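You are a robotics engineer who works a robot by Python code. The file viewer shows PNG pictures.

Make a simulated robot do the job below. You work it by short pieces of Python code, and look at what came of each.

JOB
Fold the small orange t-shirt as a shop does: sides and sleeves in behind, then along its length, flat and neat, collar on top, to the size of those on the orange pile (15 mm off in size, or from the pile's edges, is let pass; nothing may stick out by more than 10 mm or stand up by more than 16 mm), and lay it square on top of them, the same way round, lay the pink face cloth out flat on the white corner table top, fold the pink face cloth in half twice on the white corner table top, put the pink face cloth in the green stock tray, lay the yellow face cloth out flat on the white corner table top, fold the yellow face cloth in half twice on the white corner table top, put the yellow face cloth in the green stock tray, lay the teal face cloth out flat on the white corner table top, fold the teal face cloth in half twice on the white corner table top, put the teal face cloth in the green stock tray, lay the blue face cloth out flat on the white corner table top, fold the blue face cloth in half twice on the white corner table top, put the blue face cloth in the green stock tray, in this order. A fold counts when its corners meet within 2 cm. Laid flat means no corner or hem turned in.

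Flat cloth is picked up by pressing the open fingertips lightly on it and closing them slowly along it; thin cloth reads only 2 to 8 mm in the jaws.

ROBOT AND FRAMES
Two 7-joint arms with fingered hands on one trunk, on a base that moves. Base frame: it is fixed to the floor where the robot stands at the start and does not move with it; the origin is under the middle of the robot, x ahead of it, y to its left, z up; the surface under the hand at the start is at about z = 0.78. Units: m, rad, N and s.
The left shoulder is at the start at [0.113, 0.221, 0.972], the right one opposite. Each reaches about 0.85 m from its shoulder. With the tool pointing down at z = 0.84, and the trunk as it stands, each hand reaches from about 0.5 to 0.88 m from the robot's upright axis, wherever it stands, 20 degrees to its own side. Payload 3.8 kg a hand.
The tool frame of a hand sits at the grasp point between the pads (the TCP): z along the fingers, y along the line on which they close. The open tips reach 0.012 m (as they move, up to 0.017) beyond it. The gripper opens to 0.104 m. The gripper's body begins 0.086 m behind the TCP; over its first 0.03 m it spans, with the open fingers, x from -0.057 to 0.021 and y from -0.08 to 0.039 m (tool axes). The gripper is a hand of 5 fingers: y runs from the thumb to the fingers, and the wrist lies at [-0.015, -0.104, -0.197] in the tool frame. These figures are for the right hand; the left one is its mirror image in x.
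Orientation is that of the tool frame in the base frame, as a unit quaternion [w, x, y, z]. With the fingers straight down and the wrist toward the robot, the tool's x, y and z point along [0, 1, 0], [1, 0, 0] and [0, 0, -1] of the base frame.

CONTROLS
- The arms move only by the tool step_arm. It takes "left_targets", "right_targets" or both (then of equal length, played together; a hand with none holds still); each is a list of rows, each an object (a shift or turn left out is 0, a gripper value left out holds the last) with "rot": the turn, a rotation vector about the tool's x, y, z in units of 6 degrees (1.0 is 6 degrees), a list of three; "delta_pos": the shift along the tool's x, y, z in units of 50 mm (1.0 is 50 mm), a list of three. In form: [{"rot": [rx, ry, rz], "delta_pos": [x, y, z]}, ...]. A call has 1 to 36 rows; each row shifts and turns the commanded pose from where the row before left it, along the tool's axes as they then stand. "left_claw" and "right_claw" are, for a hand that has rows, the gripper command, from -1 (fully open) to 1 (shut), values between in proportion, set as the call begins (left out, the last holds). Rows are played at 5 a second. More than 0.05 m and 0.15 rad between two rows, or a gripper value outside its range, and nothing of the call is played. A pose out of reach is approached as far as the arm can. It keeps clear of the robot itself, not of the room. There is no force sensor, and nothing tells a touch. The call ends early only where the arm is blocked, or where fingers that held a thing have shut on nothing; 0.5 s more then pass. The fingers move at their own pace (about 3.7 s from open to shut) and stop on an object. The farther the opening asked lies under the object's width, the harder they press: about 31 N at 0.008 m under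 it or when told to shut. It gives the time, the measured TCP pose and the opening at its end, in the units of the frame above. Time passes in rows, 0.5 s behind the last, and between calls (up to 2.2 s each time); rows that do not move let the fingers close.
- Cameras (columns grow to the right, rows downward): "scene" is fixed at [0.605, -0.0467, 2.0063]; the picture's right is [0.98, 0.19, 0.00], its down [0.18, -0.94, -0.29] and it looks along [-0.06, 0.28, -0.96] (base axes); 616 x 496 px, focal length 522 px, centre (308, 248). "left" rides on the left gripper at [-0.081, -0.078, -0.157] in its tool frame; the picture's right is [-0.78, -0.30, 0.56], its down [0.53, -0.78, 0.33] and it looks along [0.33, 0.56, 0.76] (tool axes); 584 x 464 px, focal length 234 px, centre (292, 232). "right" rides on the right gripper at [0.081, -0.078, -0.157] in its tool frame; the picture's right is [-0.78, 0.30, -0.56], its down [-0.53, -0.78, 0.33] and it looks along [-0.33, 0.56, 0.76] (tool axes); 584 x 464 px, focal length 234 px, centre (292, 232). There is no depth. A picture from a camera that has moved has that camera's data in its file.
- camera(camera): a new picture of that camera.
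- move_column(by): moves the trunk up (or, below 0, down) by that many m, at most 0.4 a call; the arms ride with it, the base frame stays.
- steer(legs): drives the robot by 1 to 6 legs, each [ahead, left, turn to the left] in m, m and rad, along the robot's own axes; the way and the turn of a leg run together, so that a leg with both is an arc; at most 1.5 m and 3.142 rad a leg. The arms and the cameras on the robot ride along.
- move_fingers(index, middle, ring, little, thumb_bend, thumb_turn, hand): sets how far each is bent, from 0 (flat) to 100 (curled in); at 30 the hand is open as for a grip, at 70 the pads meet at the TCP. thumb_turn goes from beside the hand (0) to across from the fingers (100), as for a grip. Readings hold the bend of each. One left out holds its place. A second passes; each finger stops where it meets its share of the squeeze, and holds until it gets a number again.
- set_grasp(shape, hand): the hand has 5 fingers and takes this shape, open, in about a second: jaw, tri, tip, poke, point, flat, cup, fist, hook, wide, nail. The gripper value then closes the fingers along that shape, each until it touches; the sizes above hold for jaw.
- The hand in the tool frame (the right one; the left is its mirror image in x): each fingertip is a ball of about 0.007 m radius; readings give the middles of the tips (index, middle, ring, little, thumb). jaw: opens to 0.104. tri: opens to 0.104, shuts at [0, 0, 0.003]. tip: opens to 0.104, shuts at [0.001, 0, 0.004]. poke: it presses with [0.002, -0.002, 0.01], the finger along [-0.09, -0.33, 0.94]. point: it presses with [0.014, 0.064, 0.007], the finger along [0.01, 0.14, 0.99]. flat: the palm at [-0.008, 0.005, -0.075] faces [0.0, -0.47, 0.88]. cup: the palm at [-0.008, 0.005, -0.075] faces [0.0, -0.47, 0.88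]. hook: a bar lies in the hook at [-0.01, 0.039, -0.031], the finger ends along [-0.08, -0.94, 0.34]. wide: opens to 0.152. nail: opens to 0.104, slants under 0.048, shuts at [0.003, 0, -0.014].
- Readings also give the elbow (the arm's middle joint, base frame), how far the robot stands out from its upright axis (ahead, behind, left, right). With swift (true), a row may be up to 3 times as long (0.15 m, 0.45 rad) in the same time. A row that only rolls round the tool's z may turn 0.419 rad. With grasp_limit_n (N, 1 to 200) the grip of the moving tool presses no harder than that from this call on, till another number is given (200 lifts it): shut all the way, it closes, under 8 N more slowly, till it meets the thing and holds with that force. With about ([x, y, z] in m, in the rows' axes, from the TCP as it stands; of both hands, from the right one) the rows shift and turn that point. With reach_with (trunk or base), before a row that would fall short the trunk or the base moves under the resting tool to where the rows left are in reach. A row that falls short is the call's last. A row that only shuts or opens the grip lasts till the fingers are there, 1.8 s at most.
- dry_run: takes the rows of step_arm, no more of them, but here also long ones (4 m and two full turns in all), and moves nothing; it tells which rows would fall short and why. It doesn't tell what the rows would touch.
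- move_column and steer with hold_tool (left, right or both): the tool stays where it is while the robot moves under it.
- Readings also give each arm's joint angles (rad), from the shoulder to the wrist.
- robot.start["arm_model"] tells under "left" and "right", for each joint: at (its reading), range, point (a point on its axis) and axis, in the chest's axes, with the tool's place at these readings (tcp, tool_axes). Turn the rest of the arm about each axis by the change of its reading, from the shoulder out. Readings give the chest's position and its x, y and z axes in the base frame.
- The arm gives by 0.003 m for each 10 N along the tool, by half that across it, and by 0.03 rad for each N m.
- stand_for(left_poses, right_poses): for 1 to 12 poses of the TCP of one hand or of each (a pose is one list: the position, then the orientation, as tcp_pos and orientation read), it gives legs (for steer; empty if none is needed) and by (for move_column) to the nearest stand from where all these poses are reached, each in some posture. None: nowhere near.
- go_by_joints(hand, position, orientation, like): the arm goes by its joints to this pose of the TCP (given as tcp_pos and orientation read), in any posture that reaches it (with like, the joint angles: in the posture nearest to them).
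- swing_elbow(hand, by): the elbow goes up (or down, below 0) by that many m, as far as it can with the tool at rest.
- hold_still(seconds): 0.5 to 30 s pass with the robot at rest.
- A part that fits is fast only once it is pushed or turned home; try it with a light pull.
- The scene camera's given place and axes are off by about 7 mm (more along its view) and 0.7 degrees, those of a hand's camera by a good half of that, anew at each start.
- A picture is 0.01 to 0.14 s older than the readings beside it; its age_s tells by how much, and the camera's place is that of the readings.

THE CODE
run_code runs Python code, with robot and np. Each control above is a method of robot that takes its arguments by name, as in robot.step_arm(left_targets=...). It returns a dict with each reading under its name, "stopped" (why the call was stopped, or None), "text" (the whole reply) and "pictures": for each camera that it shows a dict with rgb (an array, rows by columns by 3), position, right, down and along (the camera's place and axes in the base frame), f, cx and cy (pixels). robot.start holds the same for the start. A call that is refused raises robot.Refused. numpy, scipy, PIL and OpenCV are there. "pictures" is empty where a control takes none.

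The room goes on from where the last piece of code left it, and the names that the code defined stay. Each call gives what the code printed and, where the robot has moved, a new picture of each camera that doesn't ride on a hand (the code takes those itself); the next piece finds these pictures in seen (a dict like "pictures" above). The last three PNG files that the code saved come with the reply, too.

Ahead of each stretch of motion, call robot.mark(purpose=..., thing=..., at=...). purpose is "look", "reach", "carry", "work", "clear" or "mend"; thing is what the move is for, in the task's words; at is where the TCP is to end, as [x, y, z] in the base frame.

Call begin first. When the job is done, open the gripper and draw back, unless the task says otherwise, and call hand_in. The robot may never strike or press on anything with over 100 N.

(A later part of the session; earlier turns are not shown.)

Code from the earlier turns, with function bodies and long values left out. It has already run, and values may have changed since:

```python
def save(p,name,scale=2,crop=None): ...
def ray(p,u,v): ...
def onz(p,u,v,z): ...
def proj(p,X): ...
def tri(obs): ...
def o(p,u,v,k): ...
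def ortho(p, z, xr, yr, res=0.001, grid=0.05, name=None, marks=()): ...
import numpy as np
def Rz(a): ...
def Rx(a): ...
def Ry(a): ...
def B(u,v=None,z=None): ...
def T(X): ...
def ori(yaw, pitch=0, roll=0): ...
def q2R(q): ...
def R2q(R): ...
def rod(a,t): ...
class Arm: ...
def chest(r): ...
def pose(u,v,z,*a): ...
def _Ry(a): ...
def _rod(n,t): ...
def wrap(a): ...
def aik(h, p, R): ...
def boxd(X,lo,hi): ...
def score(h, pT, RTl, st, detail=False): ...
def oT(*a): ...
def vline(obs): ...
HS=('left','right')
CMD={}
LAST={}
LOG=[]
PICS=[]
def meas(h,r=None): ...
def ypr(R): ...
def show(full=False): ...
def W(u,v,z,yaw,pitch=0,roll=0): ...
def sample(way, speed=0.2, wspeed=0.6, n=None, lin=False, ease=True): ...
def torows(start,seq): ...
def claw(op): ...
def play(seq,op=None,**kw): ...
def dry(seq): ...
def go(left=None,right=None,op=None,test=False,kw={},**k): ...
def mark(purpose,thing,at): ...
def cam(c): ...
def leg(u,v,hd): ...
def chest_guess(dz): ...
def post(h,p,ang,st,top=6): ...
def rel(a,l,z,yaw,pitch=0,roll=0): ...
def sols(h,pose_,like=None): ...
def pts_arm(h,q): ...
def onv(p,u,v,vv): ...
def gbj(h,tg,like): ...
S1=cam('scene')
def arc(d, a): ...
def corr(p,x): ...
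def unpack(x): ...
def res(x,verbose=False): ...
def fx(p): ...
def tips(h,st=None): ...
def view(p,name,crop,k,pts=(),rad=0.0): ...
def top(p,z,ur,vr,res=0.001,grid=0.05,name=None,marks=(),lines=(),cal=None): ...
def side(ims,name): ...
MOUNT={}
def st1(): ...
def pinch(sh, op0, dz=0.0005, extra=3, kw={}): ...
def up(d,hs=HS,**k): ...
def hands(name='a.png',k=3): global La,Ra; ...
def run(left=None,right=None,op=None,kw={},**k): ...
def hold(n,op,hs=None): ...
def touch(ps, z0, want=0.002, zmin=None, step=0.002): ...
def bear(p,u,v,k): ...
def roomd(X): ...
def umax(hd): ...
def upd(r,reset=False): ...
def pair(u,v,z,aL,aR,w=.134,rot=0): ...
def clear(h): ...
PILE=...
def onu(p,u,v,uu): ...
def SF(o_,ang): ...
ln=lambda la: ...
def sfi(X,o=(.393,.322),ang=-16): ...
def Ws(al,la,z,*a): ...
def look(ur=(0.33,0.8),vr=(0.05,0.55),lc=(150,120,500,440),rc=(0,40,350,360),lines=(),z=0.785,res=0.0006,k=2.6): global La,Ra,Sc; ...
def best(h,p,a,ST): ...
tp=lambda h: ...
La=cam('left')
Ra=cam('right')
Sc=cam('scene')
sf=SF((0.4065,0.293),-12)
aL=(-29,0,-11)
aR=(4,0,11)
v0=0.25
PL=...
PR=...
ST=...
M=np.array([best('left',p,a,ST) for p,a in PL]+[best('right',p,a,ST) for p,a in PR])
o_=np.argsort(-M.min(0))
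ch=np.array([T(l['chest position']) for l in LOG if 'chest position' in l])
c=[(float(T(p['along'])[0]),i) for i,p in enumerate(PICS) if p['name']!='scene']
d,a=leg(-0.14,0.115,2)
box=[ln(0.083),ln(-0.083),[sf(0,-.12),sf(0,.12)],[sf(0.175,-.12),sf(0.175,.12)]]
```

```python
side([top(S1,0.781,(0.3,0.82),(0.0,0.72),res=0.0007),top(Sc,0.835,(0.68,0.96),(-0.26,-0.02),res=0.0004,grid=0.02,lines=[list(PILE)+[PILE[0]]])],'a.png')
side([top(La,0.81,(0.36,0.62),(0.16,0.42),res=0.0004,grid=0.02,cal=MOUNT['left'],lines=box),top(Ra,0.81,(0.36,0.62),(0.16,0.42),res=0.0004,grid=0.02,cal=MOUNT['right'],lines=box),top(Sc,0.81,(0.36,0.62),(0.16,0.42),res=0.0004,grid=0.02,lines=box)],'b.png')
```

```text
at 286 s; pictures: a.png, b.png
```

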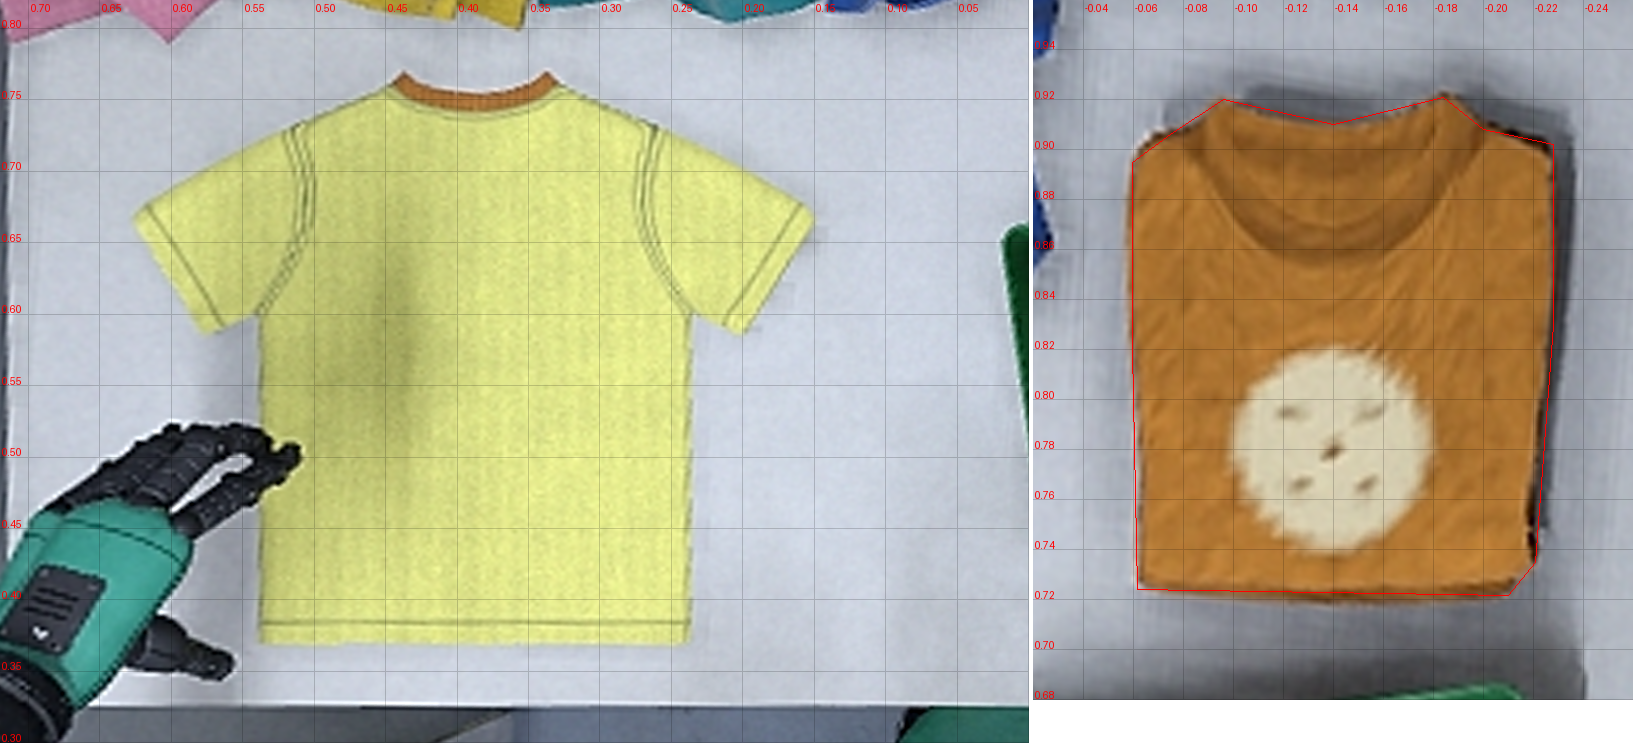

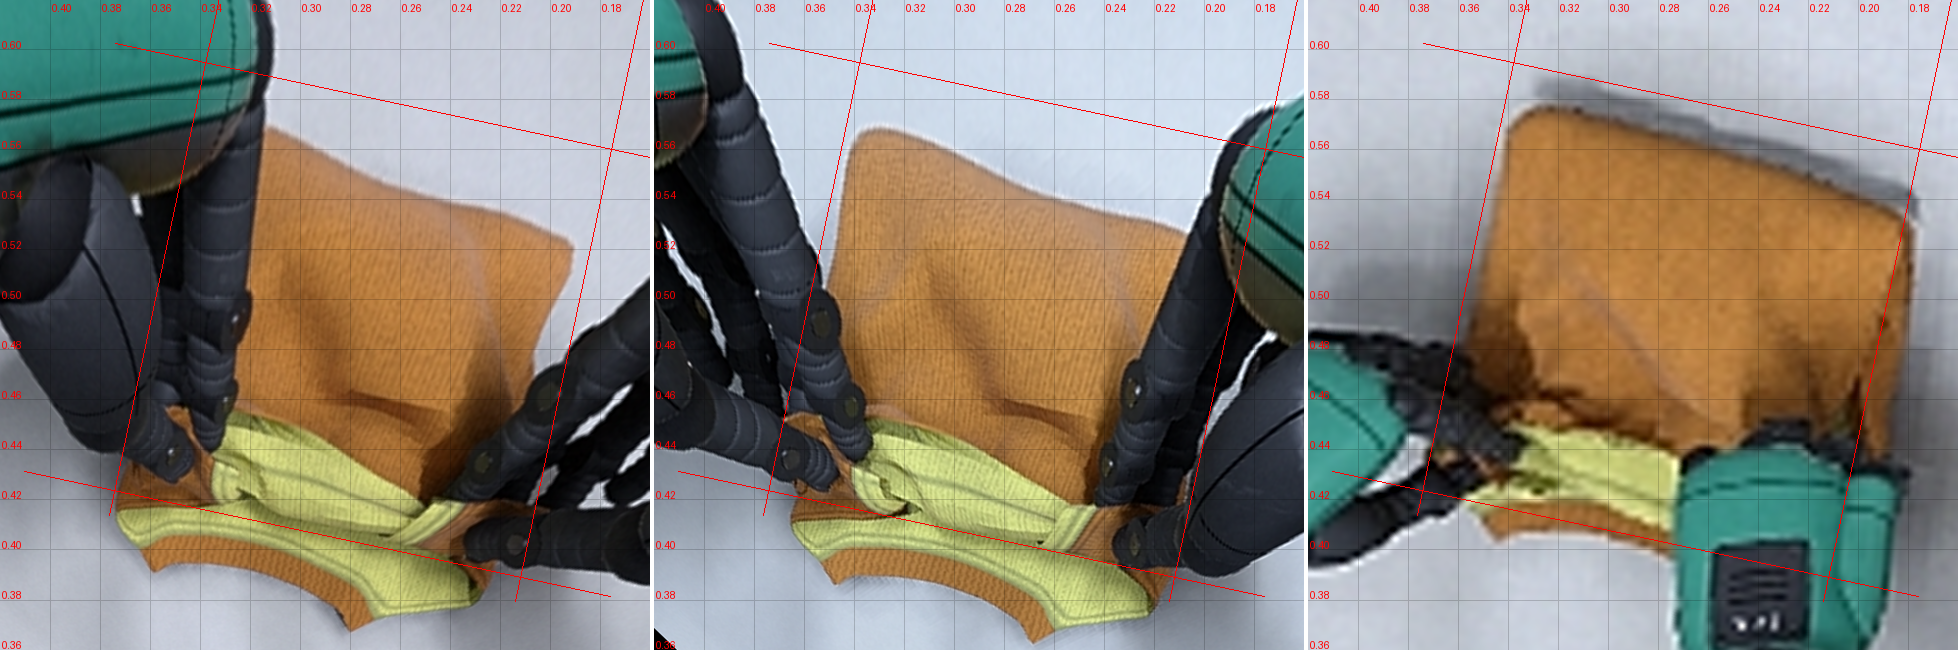

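```python
mark('mend','orange t-shirt: shift the length fold',Ws(0.042,0.06,0.818,*aL))
pts=[(0.05,0.86),(0.10,0.905),(0.135,0.905),(0.09,0.87),(0.042,0.82)]
run(left=[Ws(a+0.002,0.059,z,*aL) for a,z in pts],right=[Ws(a,-0.064,z,*aR) for a,z in pts],speed=0.09)
look(lines=box,lc=(120,100,584,464),rc=(0,100,464,464),k=2.0,ur=(0.33,0.65),vr=(0.12,0.45),res=0.0004,z=0.80)
```

```text
at 290 s; pictures: scene, a.png, b.png
```

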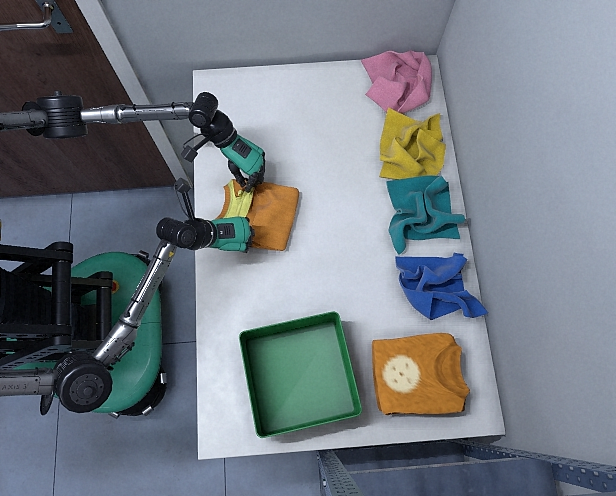

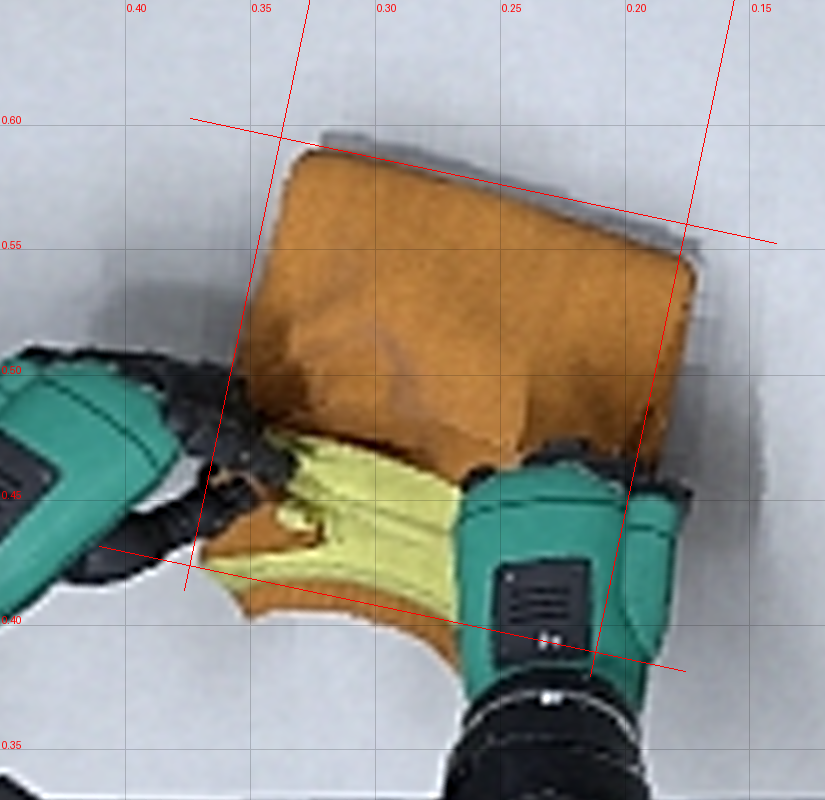

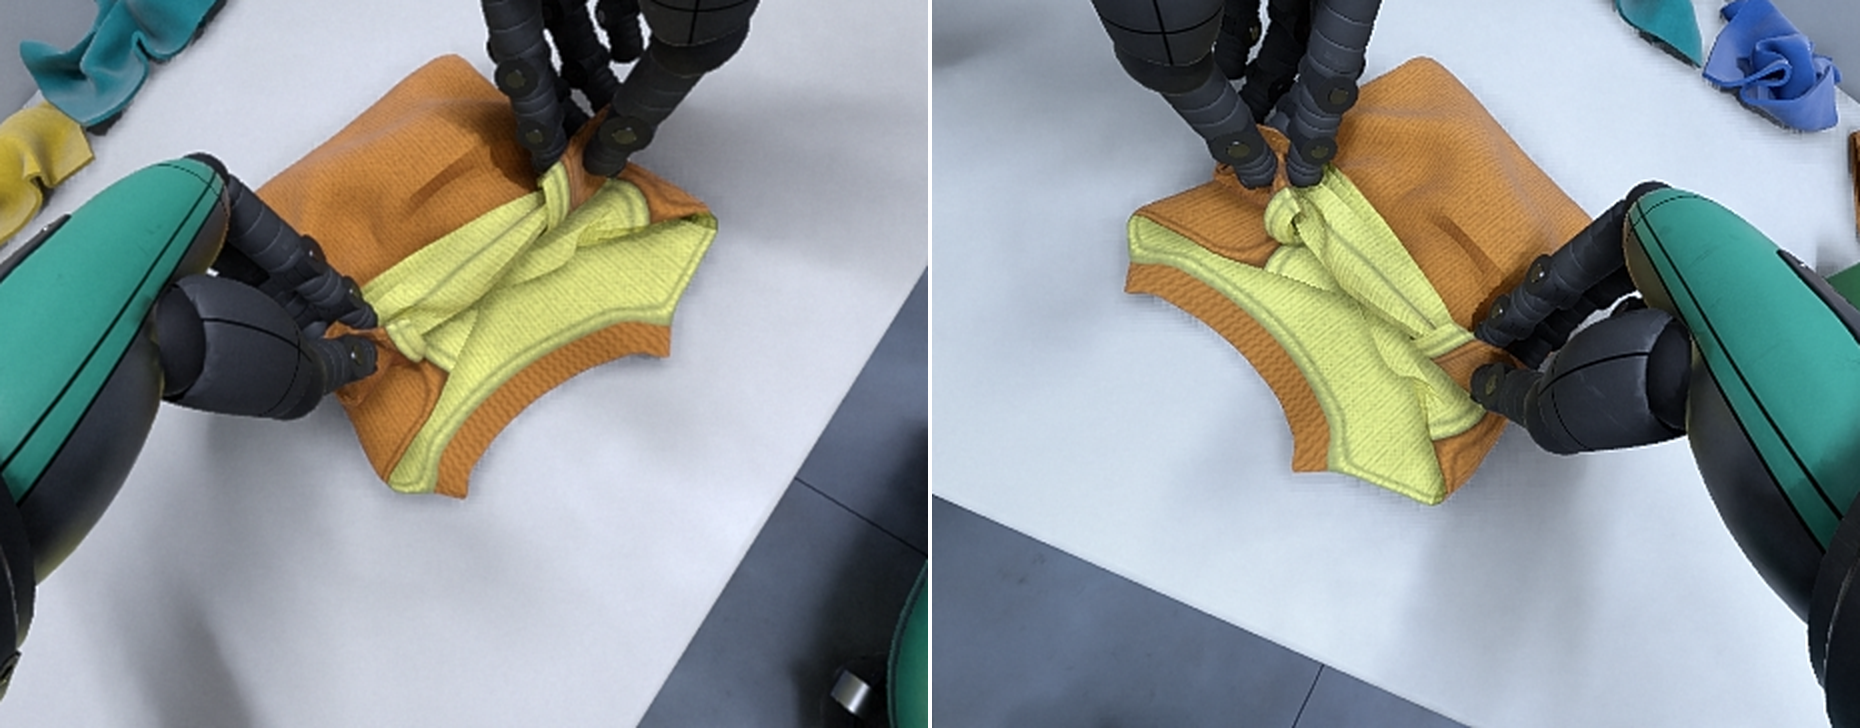

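```python
def unpinch(sh,op1,extra=1,dz=0.0):
    n=max(2,int(round((op1-0.003)/0.028*5)));seq={}
    for h,sgn in sh.items():
        p,Rm=CMD[h];y=Rm[:,1].copy();y[2]=0;y/=np.linalg.norm(y)
        seq[h]=[(p+(-y*sgn*(op1-0.003)/2+np.array([0,0,dz]))*min(1,(i+1)/n),Rm) for i in range(n+extra)]
    return play(seq,{h:op1 for h in sh})
def shift(d,hs=HS):
    return {h:[(CMD[h][0]+B(np.array(x,float)),CMD[h][1]) for x in d] for h in hs}
mark('work','orange t-shirt: smooth the hem down',Ws(-0.015,0.06,0.815,*aL))
unpinch({'left':1,'right':1},0.04,dz=-0.002)
e1=np.array([np.cos(np.radians(-12)),np.sin(np.radians(-12))])
run(**shift([[*(-0.02*e1),-0.003],[*(-0.04*e1),-0.005]]),speed=0.04)
st1()
look(lines=box,lc=(120,100,584,464),rc=(0,100,464,464),k=2.0,ur=(0.33,0.65),vr=(0.12,0.45),res=0.0004,z=0.80)
```

```text
l cz 0.8130 err [0.1 0.  0.3] op 0.0385 tipz [0.8099 0.8072 0.8108] b [54.0, 55.0, 55.0, 55.0, 55.0, 100.0] | r cz 0.8130 err [ 0.3 -0.1 -0.4] op 0.0406 tipz [0.8096 0.807  0.8099] b [55.0, 55.0, 55.0, 55.0, 54.0, 100.0]
at 294 s; pictures: scene, a.png, b.png
```

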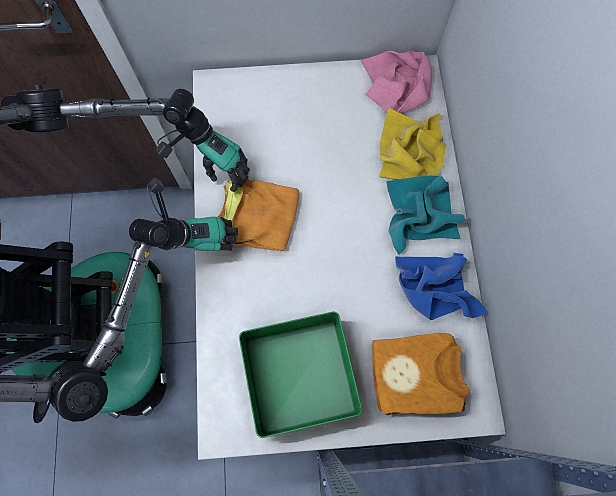

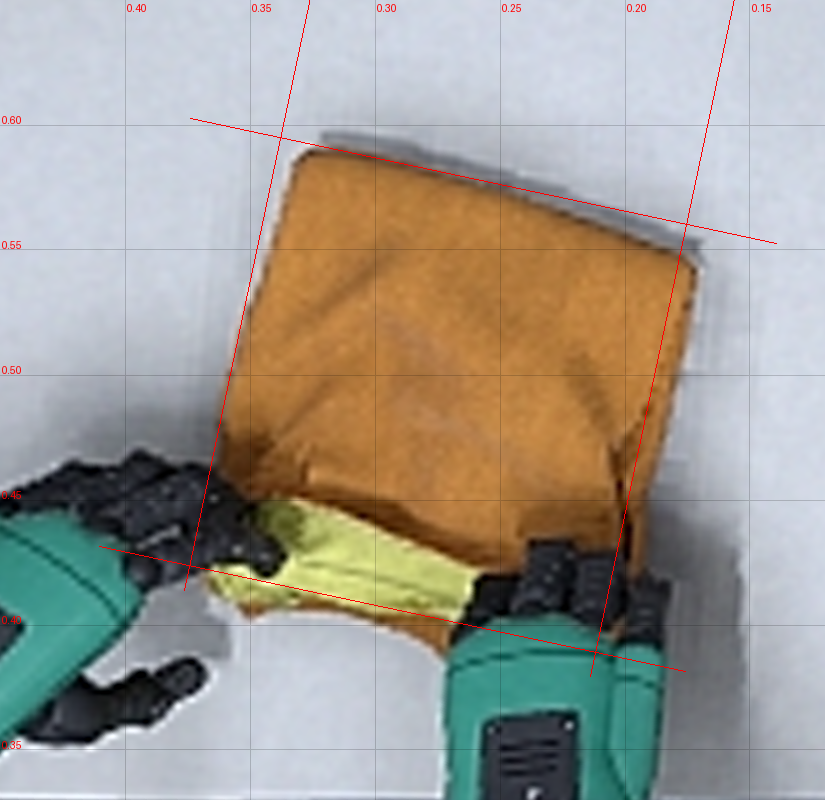

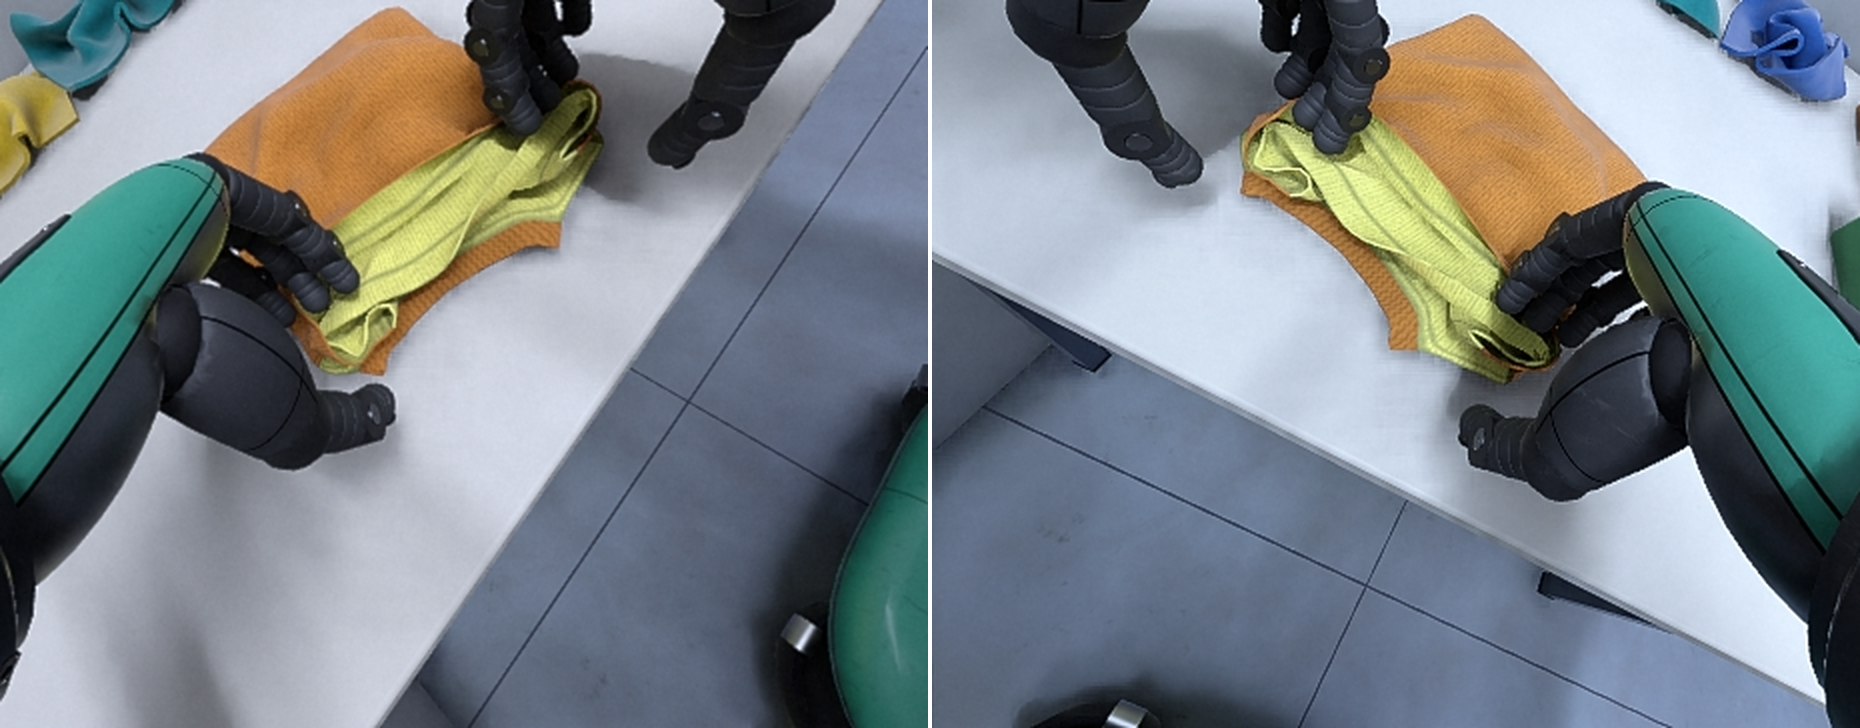

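```python
sfi2=lambda X:sfi(X,(0.4065,0.293),-12)
for h in HS: print(h,[sfi2(T(t)) for t in tips(h)])
mk=tp('left')+tp('right')
kw_=dict(res=0.0003,grid=0.02,lines=box,marks=mk)
side([top(La,0.797,(0.30,0.50),(0.15,0.42),cal=MOUNT['left'],**kw_),top(Ra,0.797,(0.30,0.50),(0.15,0.42),cal=MOUNT['right'],**kw_)],'b.png')
kw_=dict(res=0.0005,grid=0.02)
side([top(La,0.779,(0.28,0.45),(0.1,0.5),cal=MOUNT['left'],**kw_),top(Ra,0.779,(0.28,0.45),(0.1,0.5),cal=MOUNT['right'],**kw_)],'a.png')
```

```text
left [array([0.01, 0.05]), array([0.015, 0.066]), array([0.02 , 0.083]), array([0.027, 0.099]), array([-0.04 ,  0.073])]
right [array([ 0.009, -0.056]), array([ 0.013, -0.071]), array([ 0.017, -0.087]), array([ 0.025, -0.104]), array([-0.043, -0.076])]
at 294 s; pictures: b.png, a.png
```

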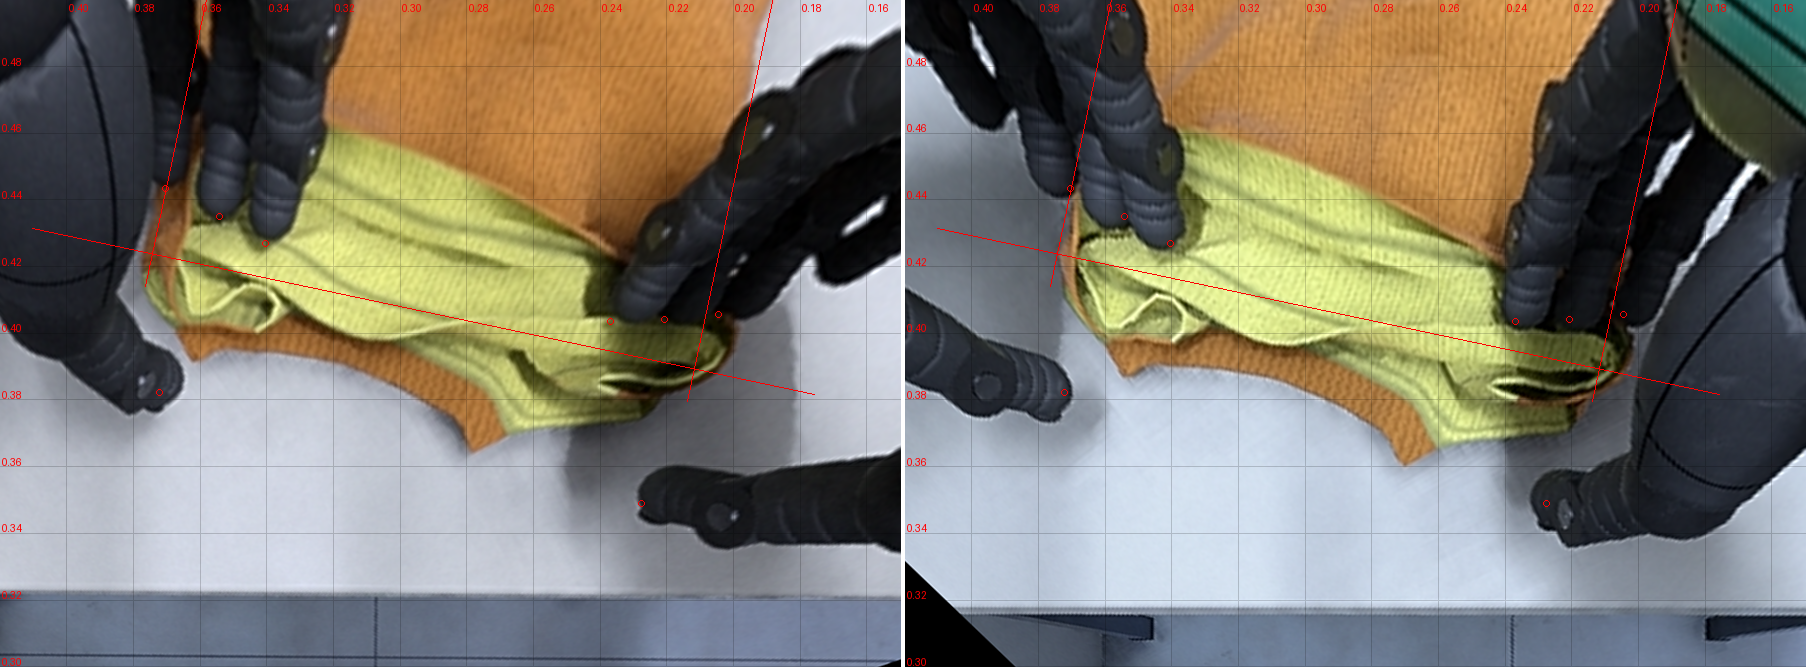

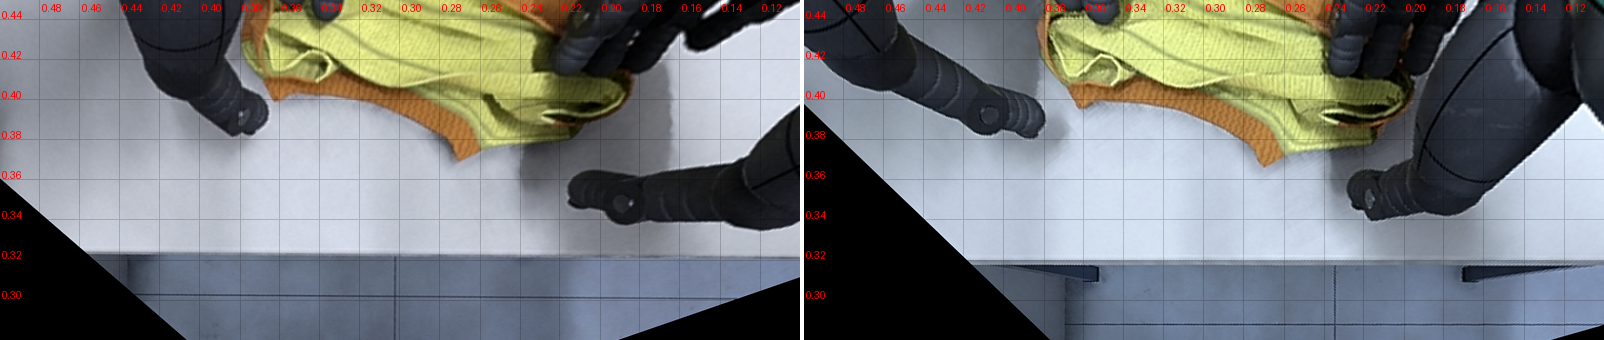

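```python
def fm(h,which=(0,1)): return np.array(LAST[h+'_fingertips'])[list(which)].mean(0)
def FP(h,u,v,z,ang,loc=None):
    p,Rm=W(u,v,z,*ang);return p-Rm@(fm(h) if loc is None else loc),Rm
def camgap(a,b): return np.linalg.norm((a[0]+a[1]@np.array([-.081,-.078,-.157]))-(b[0]+b[1]@np.array([.081,-.078,-.157])))
cl=sf(0.027,0.057);cr=sf(0.024,-0.064)
aL2=(-29,-4,-9);aR2=(4,-4,9)
mark('work','orange t-shirt: slide the packet to the table edge',FP('left',0.326,0.32,0.789,(-17,55,0)))
print(camgap(FP('left',*cl,0.8,aL2),FP('right',*cr,0.8,aR2)))
l0=T(tips('left')[:2].mean(0));r0=T(tips('right')[:2].mean(0))
run(left=[FP('left',l0[0],l0[1],0.82,aL),FP('left',*cl,0.818,aL2)],right=[FP('right',r0[0],r0[1],0.82,aR),FP('right',*cr,0.818,aR2)],speed=0.04,op={'left':0.055,'right':0.055})
print(fm('left'),fm('right'),LAST['left_opening'])
for z in (0.794,0.790):
    run(left=[FP('left',*cl,z,aL2)],right=[FP('right',*cr,z,aR2)],speed=0.04);st1()
La=cam('left');Ra=cam('right')
side([view(La,'b.png',(120,100,584,464),2),view(Ra,'b.png',(0,100,464,464),2)],'b.png')
```

```text
0.06634580626898103
[0.00255 0.03395 0.004  ] [-0.00315  0.03395  0.00385] 0.0544
l cz 0.8007 err [ 0.3 -0.5  0.7] op 0.0544 tipz [0.7967 0.7931 0.8008] b [49.0, 49.0, 49.0, 49.0, 48.0, 100.0] | r cz 0.8006 err [ 0.2 -0.4  0.9] op 0.0532 tipz [0.7961 0.7938 0.8012] b [49.0, 49.0, 49.0, 49.0, 52.0, 100.0]
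l cz 0.7967 err [ 0.7 -0.5  1.9] op 0.0549 tipz [0.794  0.7912 0.7979] b [49.0, 49.0, 49.0, 49.0, 48.0, 100.0] | r cz 0.7966 err [ 0.1 -0.7  2.9] op 0.0536 tipz [0.7948 0.7919 0.7991] b [49.0, 49.0, 49.0, 49.0, 52.0, 100.0]
at 297 s; pictures: scene, b.png
```

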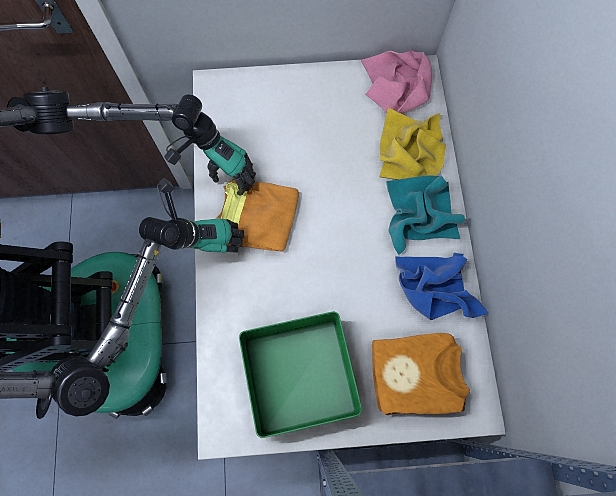

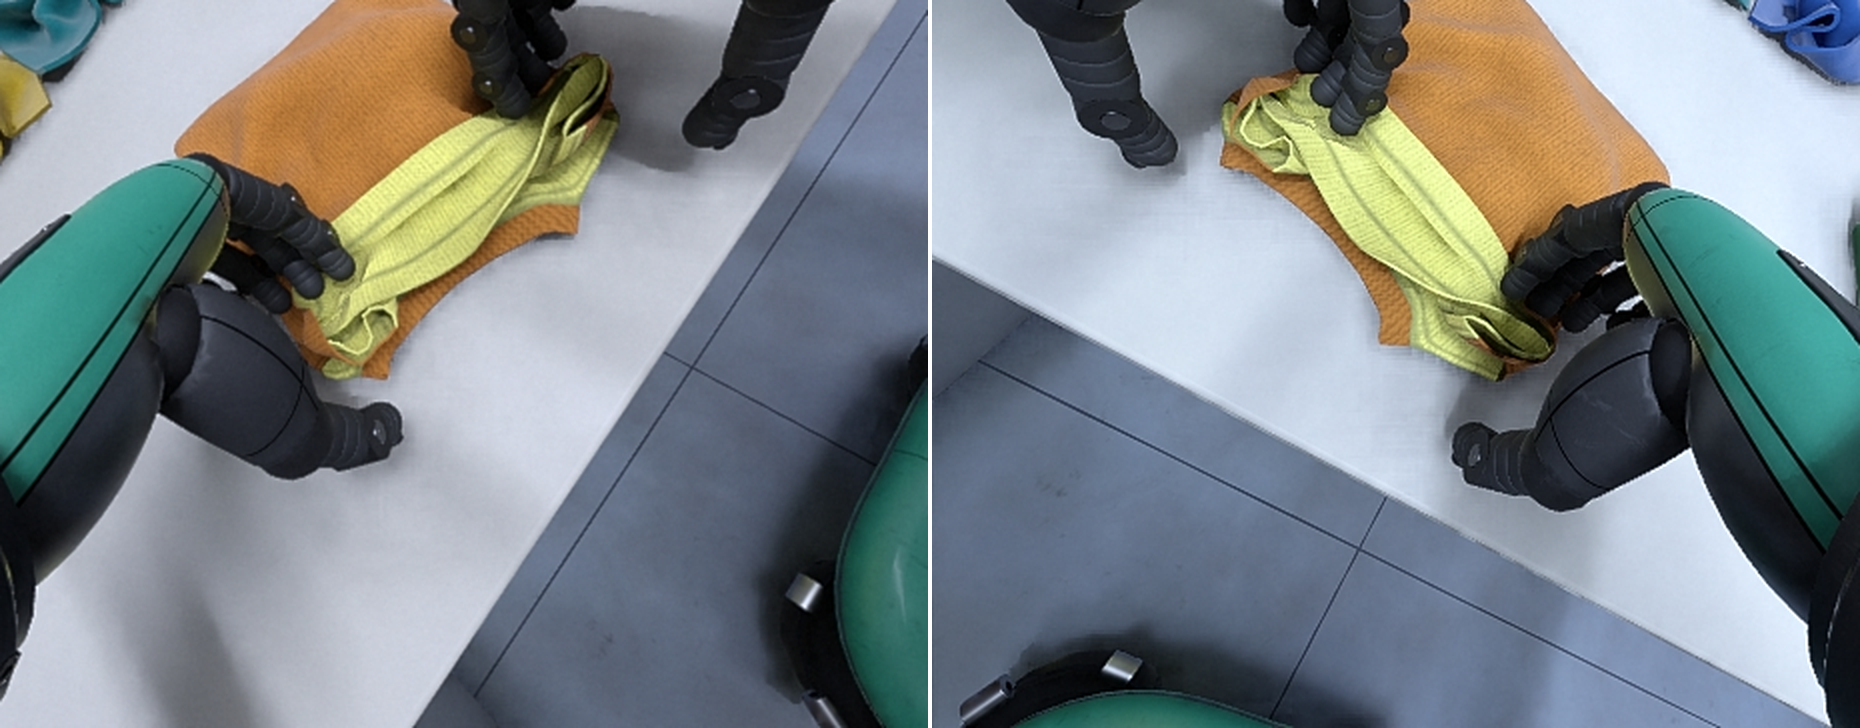

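```python
def two(u,v,rot,zl,zr,al,ar,w=0.121):
    d=np.array([-np.sin(np.radians(rot)),np.cos(np.radians(rot))])*w/2
    return FP('left',u+d[0],v+d[1],zl,al),FP('right',u-d[0],v-d[1],zr,ar)
ws=[two(0.40,0.272,-7,0.7905,0.7912,(-23,-4,-9),(10,-4,9)),two(0.37,0.264,-1,0.7905,0.7912,(-18,-3,-9),(15,-3,9)),two(0.35,0.261,1,0.7905,0.7912,(-17,3,-8),(17,3,8))]
print([round(camgap(*w),3) for w in ws])
run(left=[w[0] for w in ws],right=[w[1] for w in ws],speed=0.05);st1()
look(lc=(120,60,584,464),rc=(0,60,464,464),k=2.0,ur=(0.25,0.58),vr=(0.10,0.43),res=0.0004,z=0.795)
```

```text
[np.float64(0.071), np.float64(0.072), np.float64(0.075)]
l cz 0.7927 err [ 0.8 -0.6  2.4] op 0.0549 tipz [0.7944 0.7917 0.7902] b [49.0, 49.0, 49.0, 49.0, 48.0, 100.0] | r cz 0.7933 err [ 0.5 -0.4  2. ] op 0.0549 tipz [0.7948 0.7922 0.7904] b [49.0, 49.0, 49.0, 49.0, 50.0, 100.0]
at 300 s; pictures: scene, a.png, b.png
```

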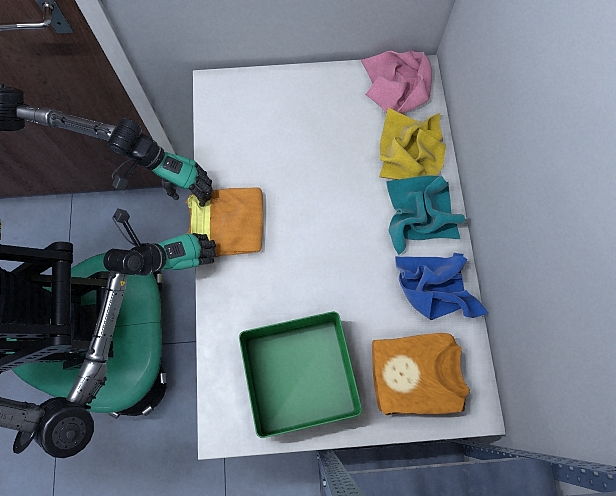

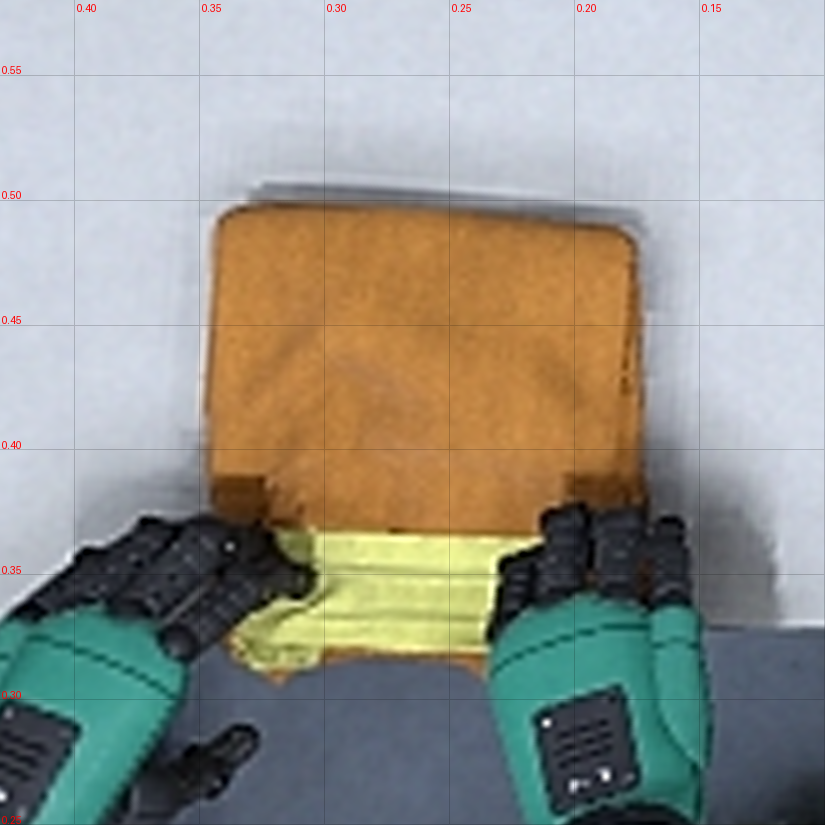

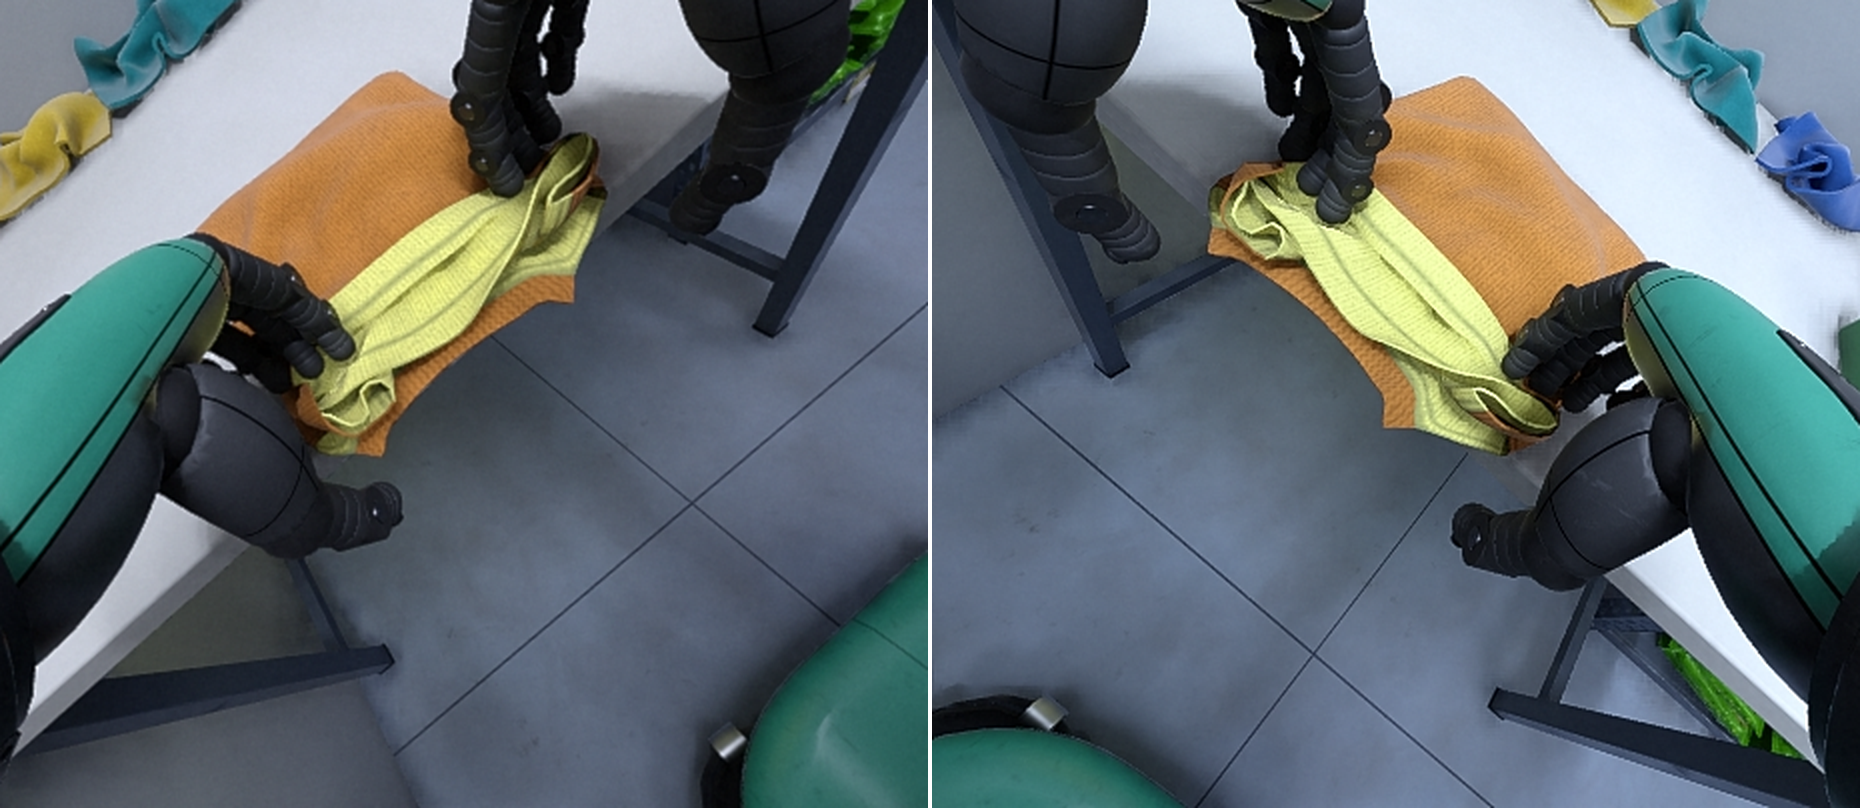

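```python
mark('reach','orange t-shirt: shoulder corners at the table edge',FP('left',0.33,0.32,0.791,(-18,58,0)))
ws=[two(0.343,0.261,1,0.791,0.7915,(-17,25,-5),(17,25,5)),two(0.335,0.261,1,0.7915,0.792,(-18,45,-2),(18,45,2)),two(0.330,0.261,1,0.7915,0.792,(-18,58,0),(18,58,0))]
print([round(camgap(*w),3) for w in ws])
run(left=[w[0] for w in ws],right=[w[1] for w in ws],speed=0.05,wspeed=0.45);st1();show()
for h in HS: print(h,T(tips(h)).round(3))
look(lc=(120,60,584,464),rc=(0,60,464,464),k=2.0,ur=(0.25,0.58),vr=(0.10,0.43),res=0.0004,z=0.795)
```

```text
[np.float64(0.078), np.float64(0.084), np.float64(0.083)]
l cz 0.7642 err [-0.1 -0.3  0.4] op 0.055 tipz [0.7915 0.7905 0.7333] b [49.0, 49.0, 49.0, 49.0, 48.0, 100.0] | r cz 0.7645 err [-0.2 -0.4  1.2] op 0.0548 tipz [0.7934 0.7934 0.7341] b [49.0, 49.0, 49.0, 49.0, 50.0, 100.0]
left T [0.3077 0.3257 0.7646] ypr [-18.2  58.1   0.2] err [-0.1 -0.3  0.4] open 0.055 elb [-0.18  0.49  0.93] q [-0.3   0.56 -0.26  1.76  0.37  0.47  0.03]
right T [0.3097 0.196  0.7657] ypr [18.1 58.4  0.1] err [-0.2 -0.4  1.2] open 0.0548 elb [ 0.03 -0.18  0.91] q [ 0.52  0.39 -1.5   1.57 -1.38 -1.13  1.99]
t 303.7 base [-0.138  0.117] 2.1 chest [-0.131  0.118  1.173] pitch 6.8 [-0.245, 0.211]
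left [[0.326 0.313 0.792]
 [0.332 0.329 0.79 ]
 [0.335 0.347 0.795]
 [0.329 0.364 0.802]
 [0.292 0.33  0.733]]
right [[0.328 0.208 0.793]
 [0.333 0.192 0.793]
 [0.337 0.175 0.795]
 [0.332 0.158 0.804]
 [0.294 0.191 0.734]]
at 304 s; pictures: scene, a.png, b.png
```

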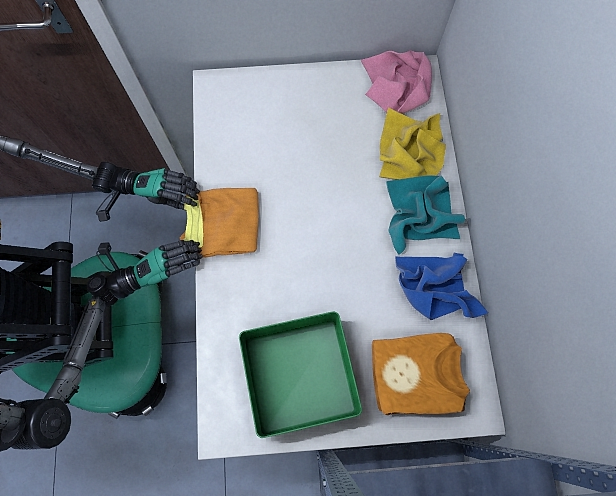

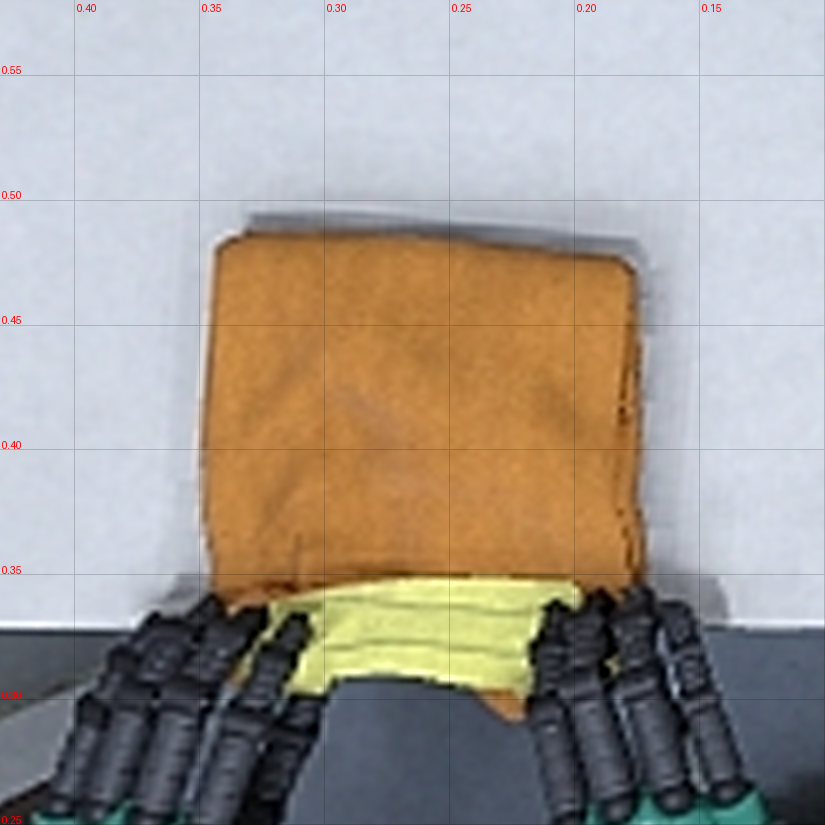

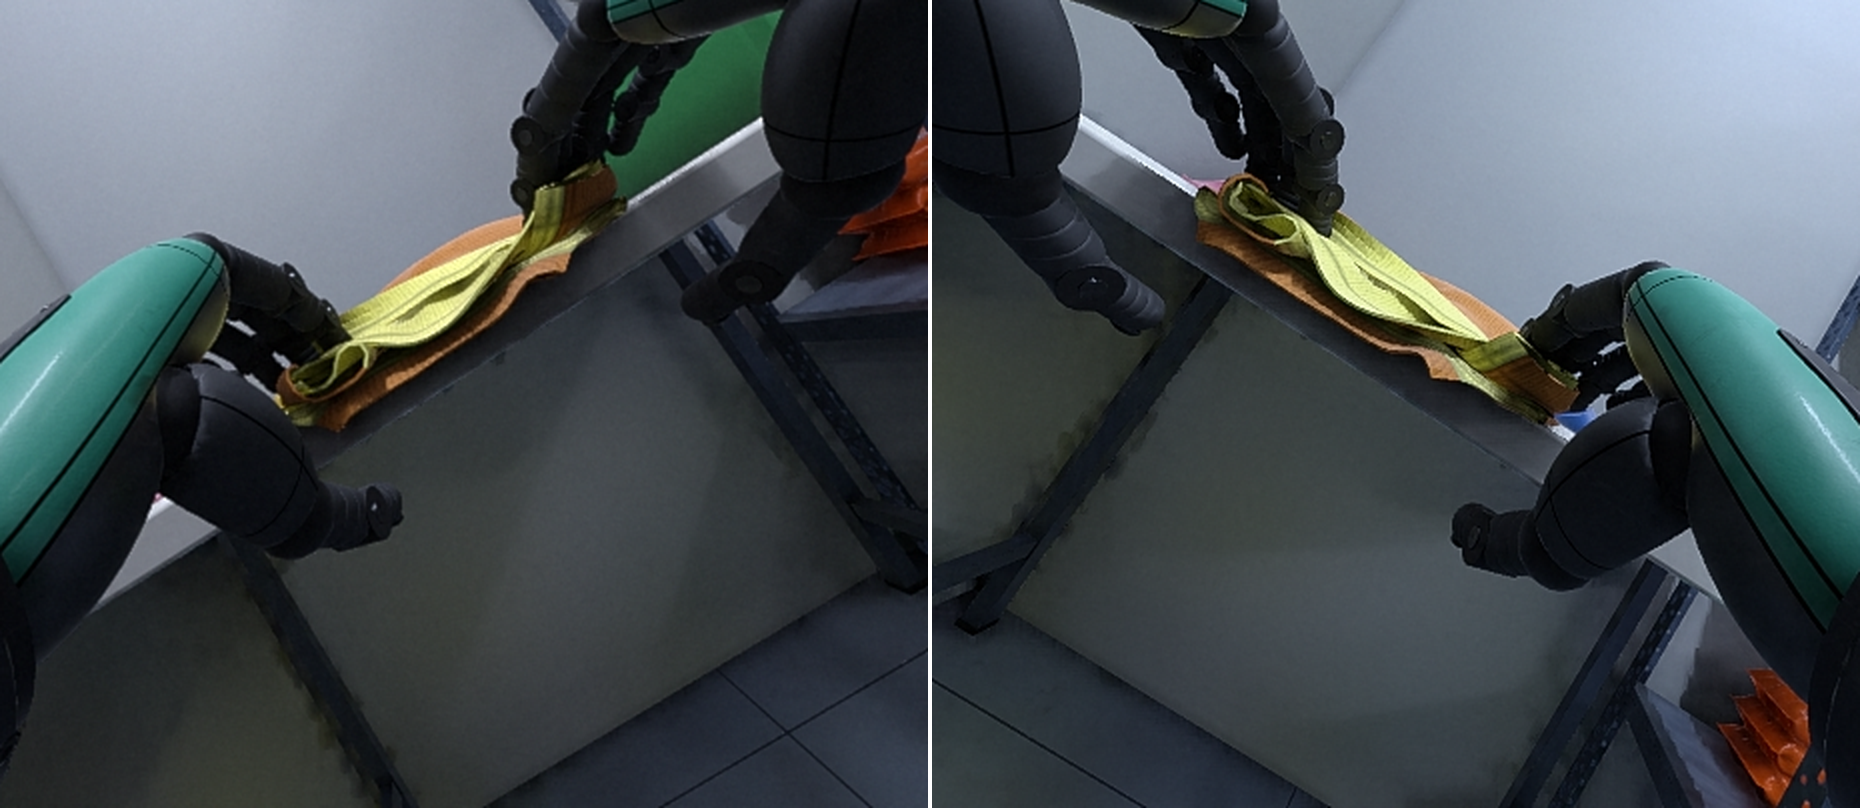

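```python
a58L=(-18,58,0);a58R=(18,58,0)
w=two(0.324,0.261,0.5,0.7905,0.7912,a58L,a58R)
run(left=[w[0]],right=[w[1]],speed=0.03)
seq={}
for h in HS:
    p,Rm=CMD[h];n=9
    seq[h]=[(p+Rm[:,1]*0.0255*min(1,(i+1)/n)+B(np.array([-0.004,0,0.0]))*min(1,(i+1)/n)+np.array([0,0,0.001]),Rm) for i in range(n+4)]
play(seq,{'left':0,'right':0},grasp_limit_n=15);st1()
for h in HS: print(h,T(tips(h)).round(3))
La=cam('left');Ra=cam('right')
side([view(La,'b.png',(220,100,480,330),3.5),view(Ra,'b.png',(104,100,364,330),3.5)],'b.png')
```

```text
l cz 0.7868 err [-0.8  0.3  1.6] op 0.0 tipz [0.789  0.791  0.7766] b [70.0, 70.0, 72.0, 72.0, 68.0, 100.0] | r cz 0.7863 err [-0.3 -1.7  2.7] op 0.0 tipz [0.7907 0.7945 0.7772] b [66.0, 66.0, 72.0, 72.0, 70.0, 100.0]
left [[0.314 0.314 0.789]
 [0.321 0.331 0.791]
 [0.319 0.348 0.788]
 [0.315 0.365 0.797]
 [0.307 0.323 0.777]]
right [[0.315 0.211 0.791]
 [0.325 0.192 0.794]
 [0.321 0.173 0.789]
 [0.316 0.155 0.797]
 [0.31  0.199 0.777]]
at 309 s; pictures: scene, b.png
```

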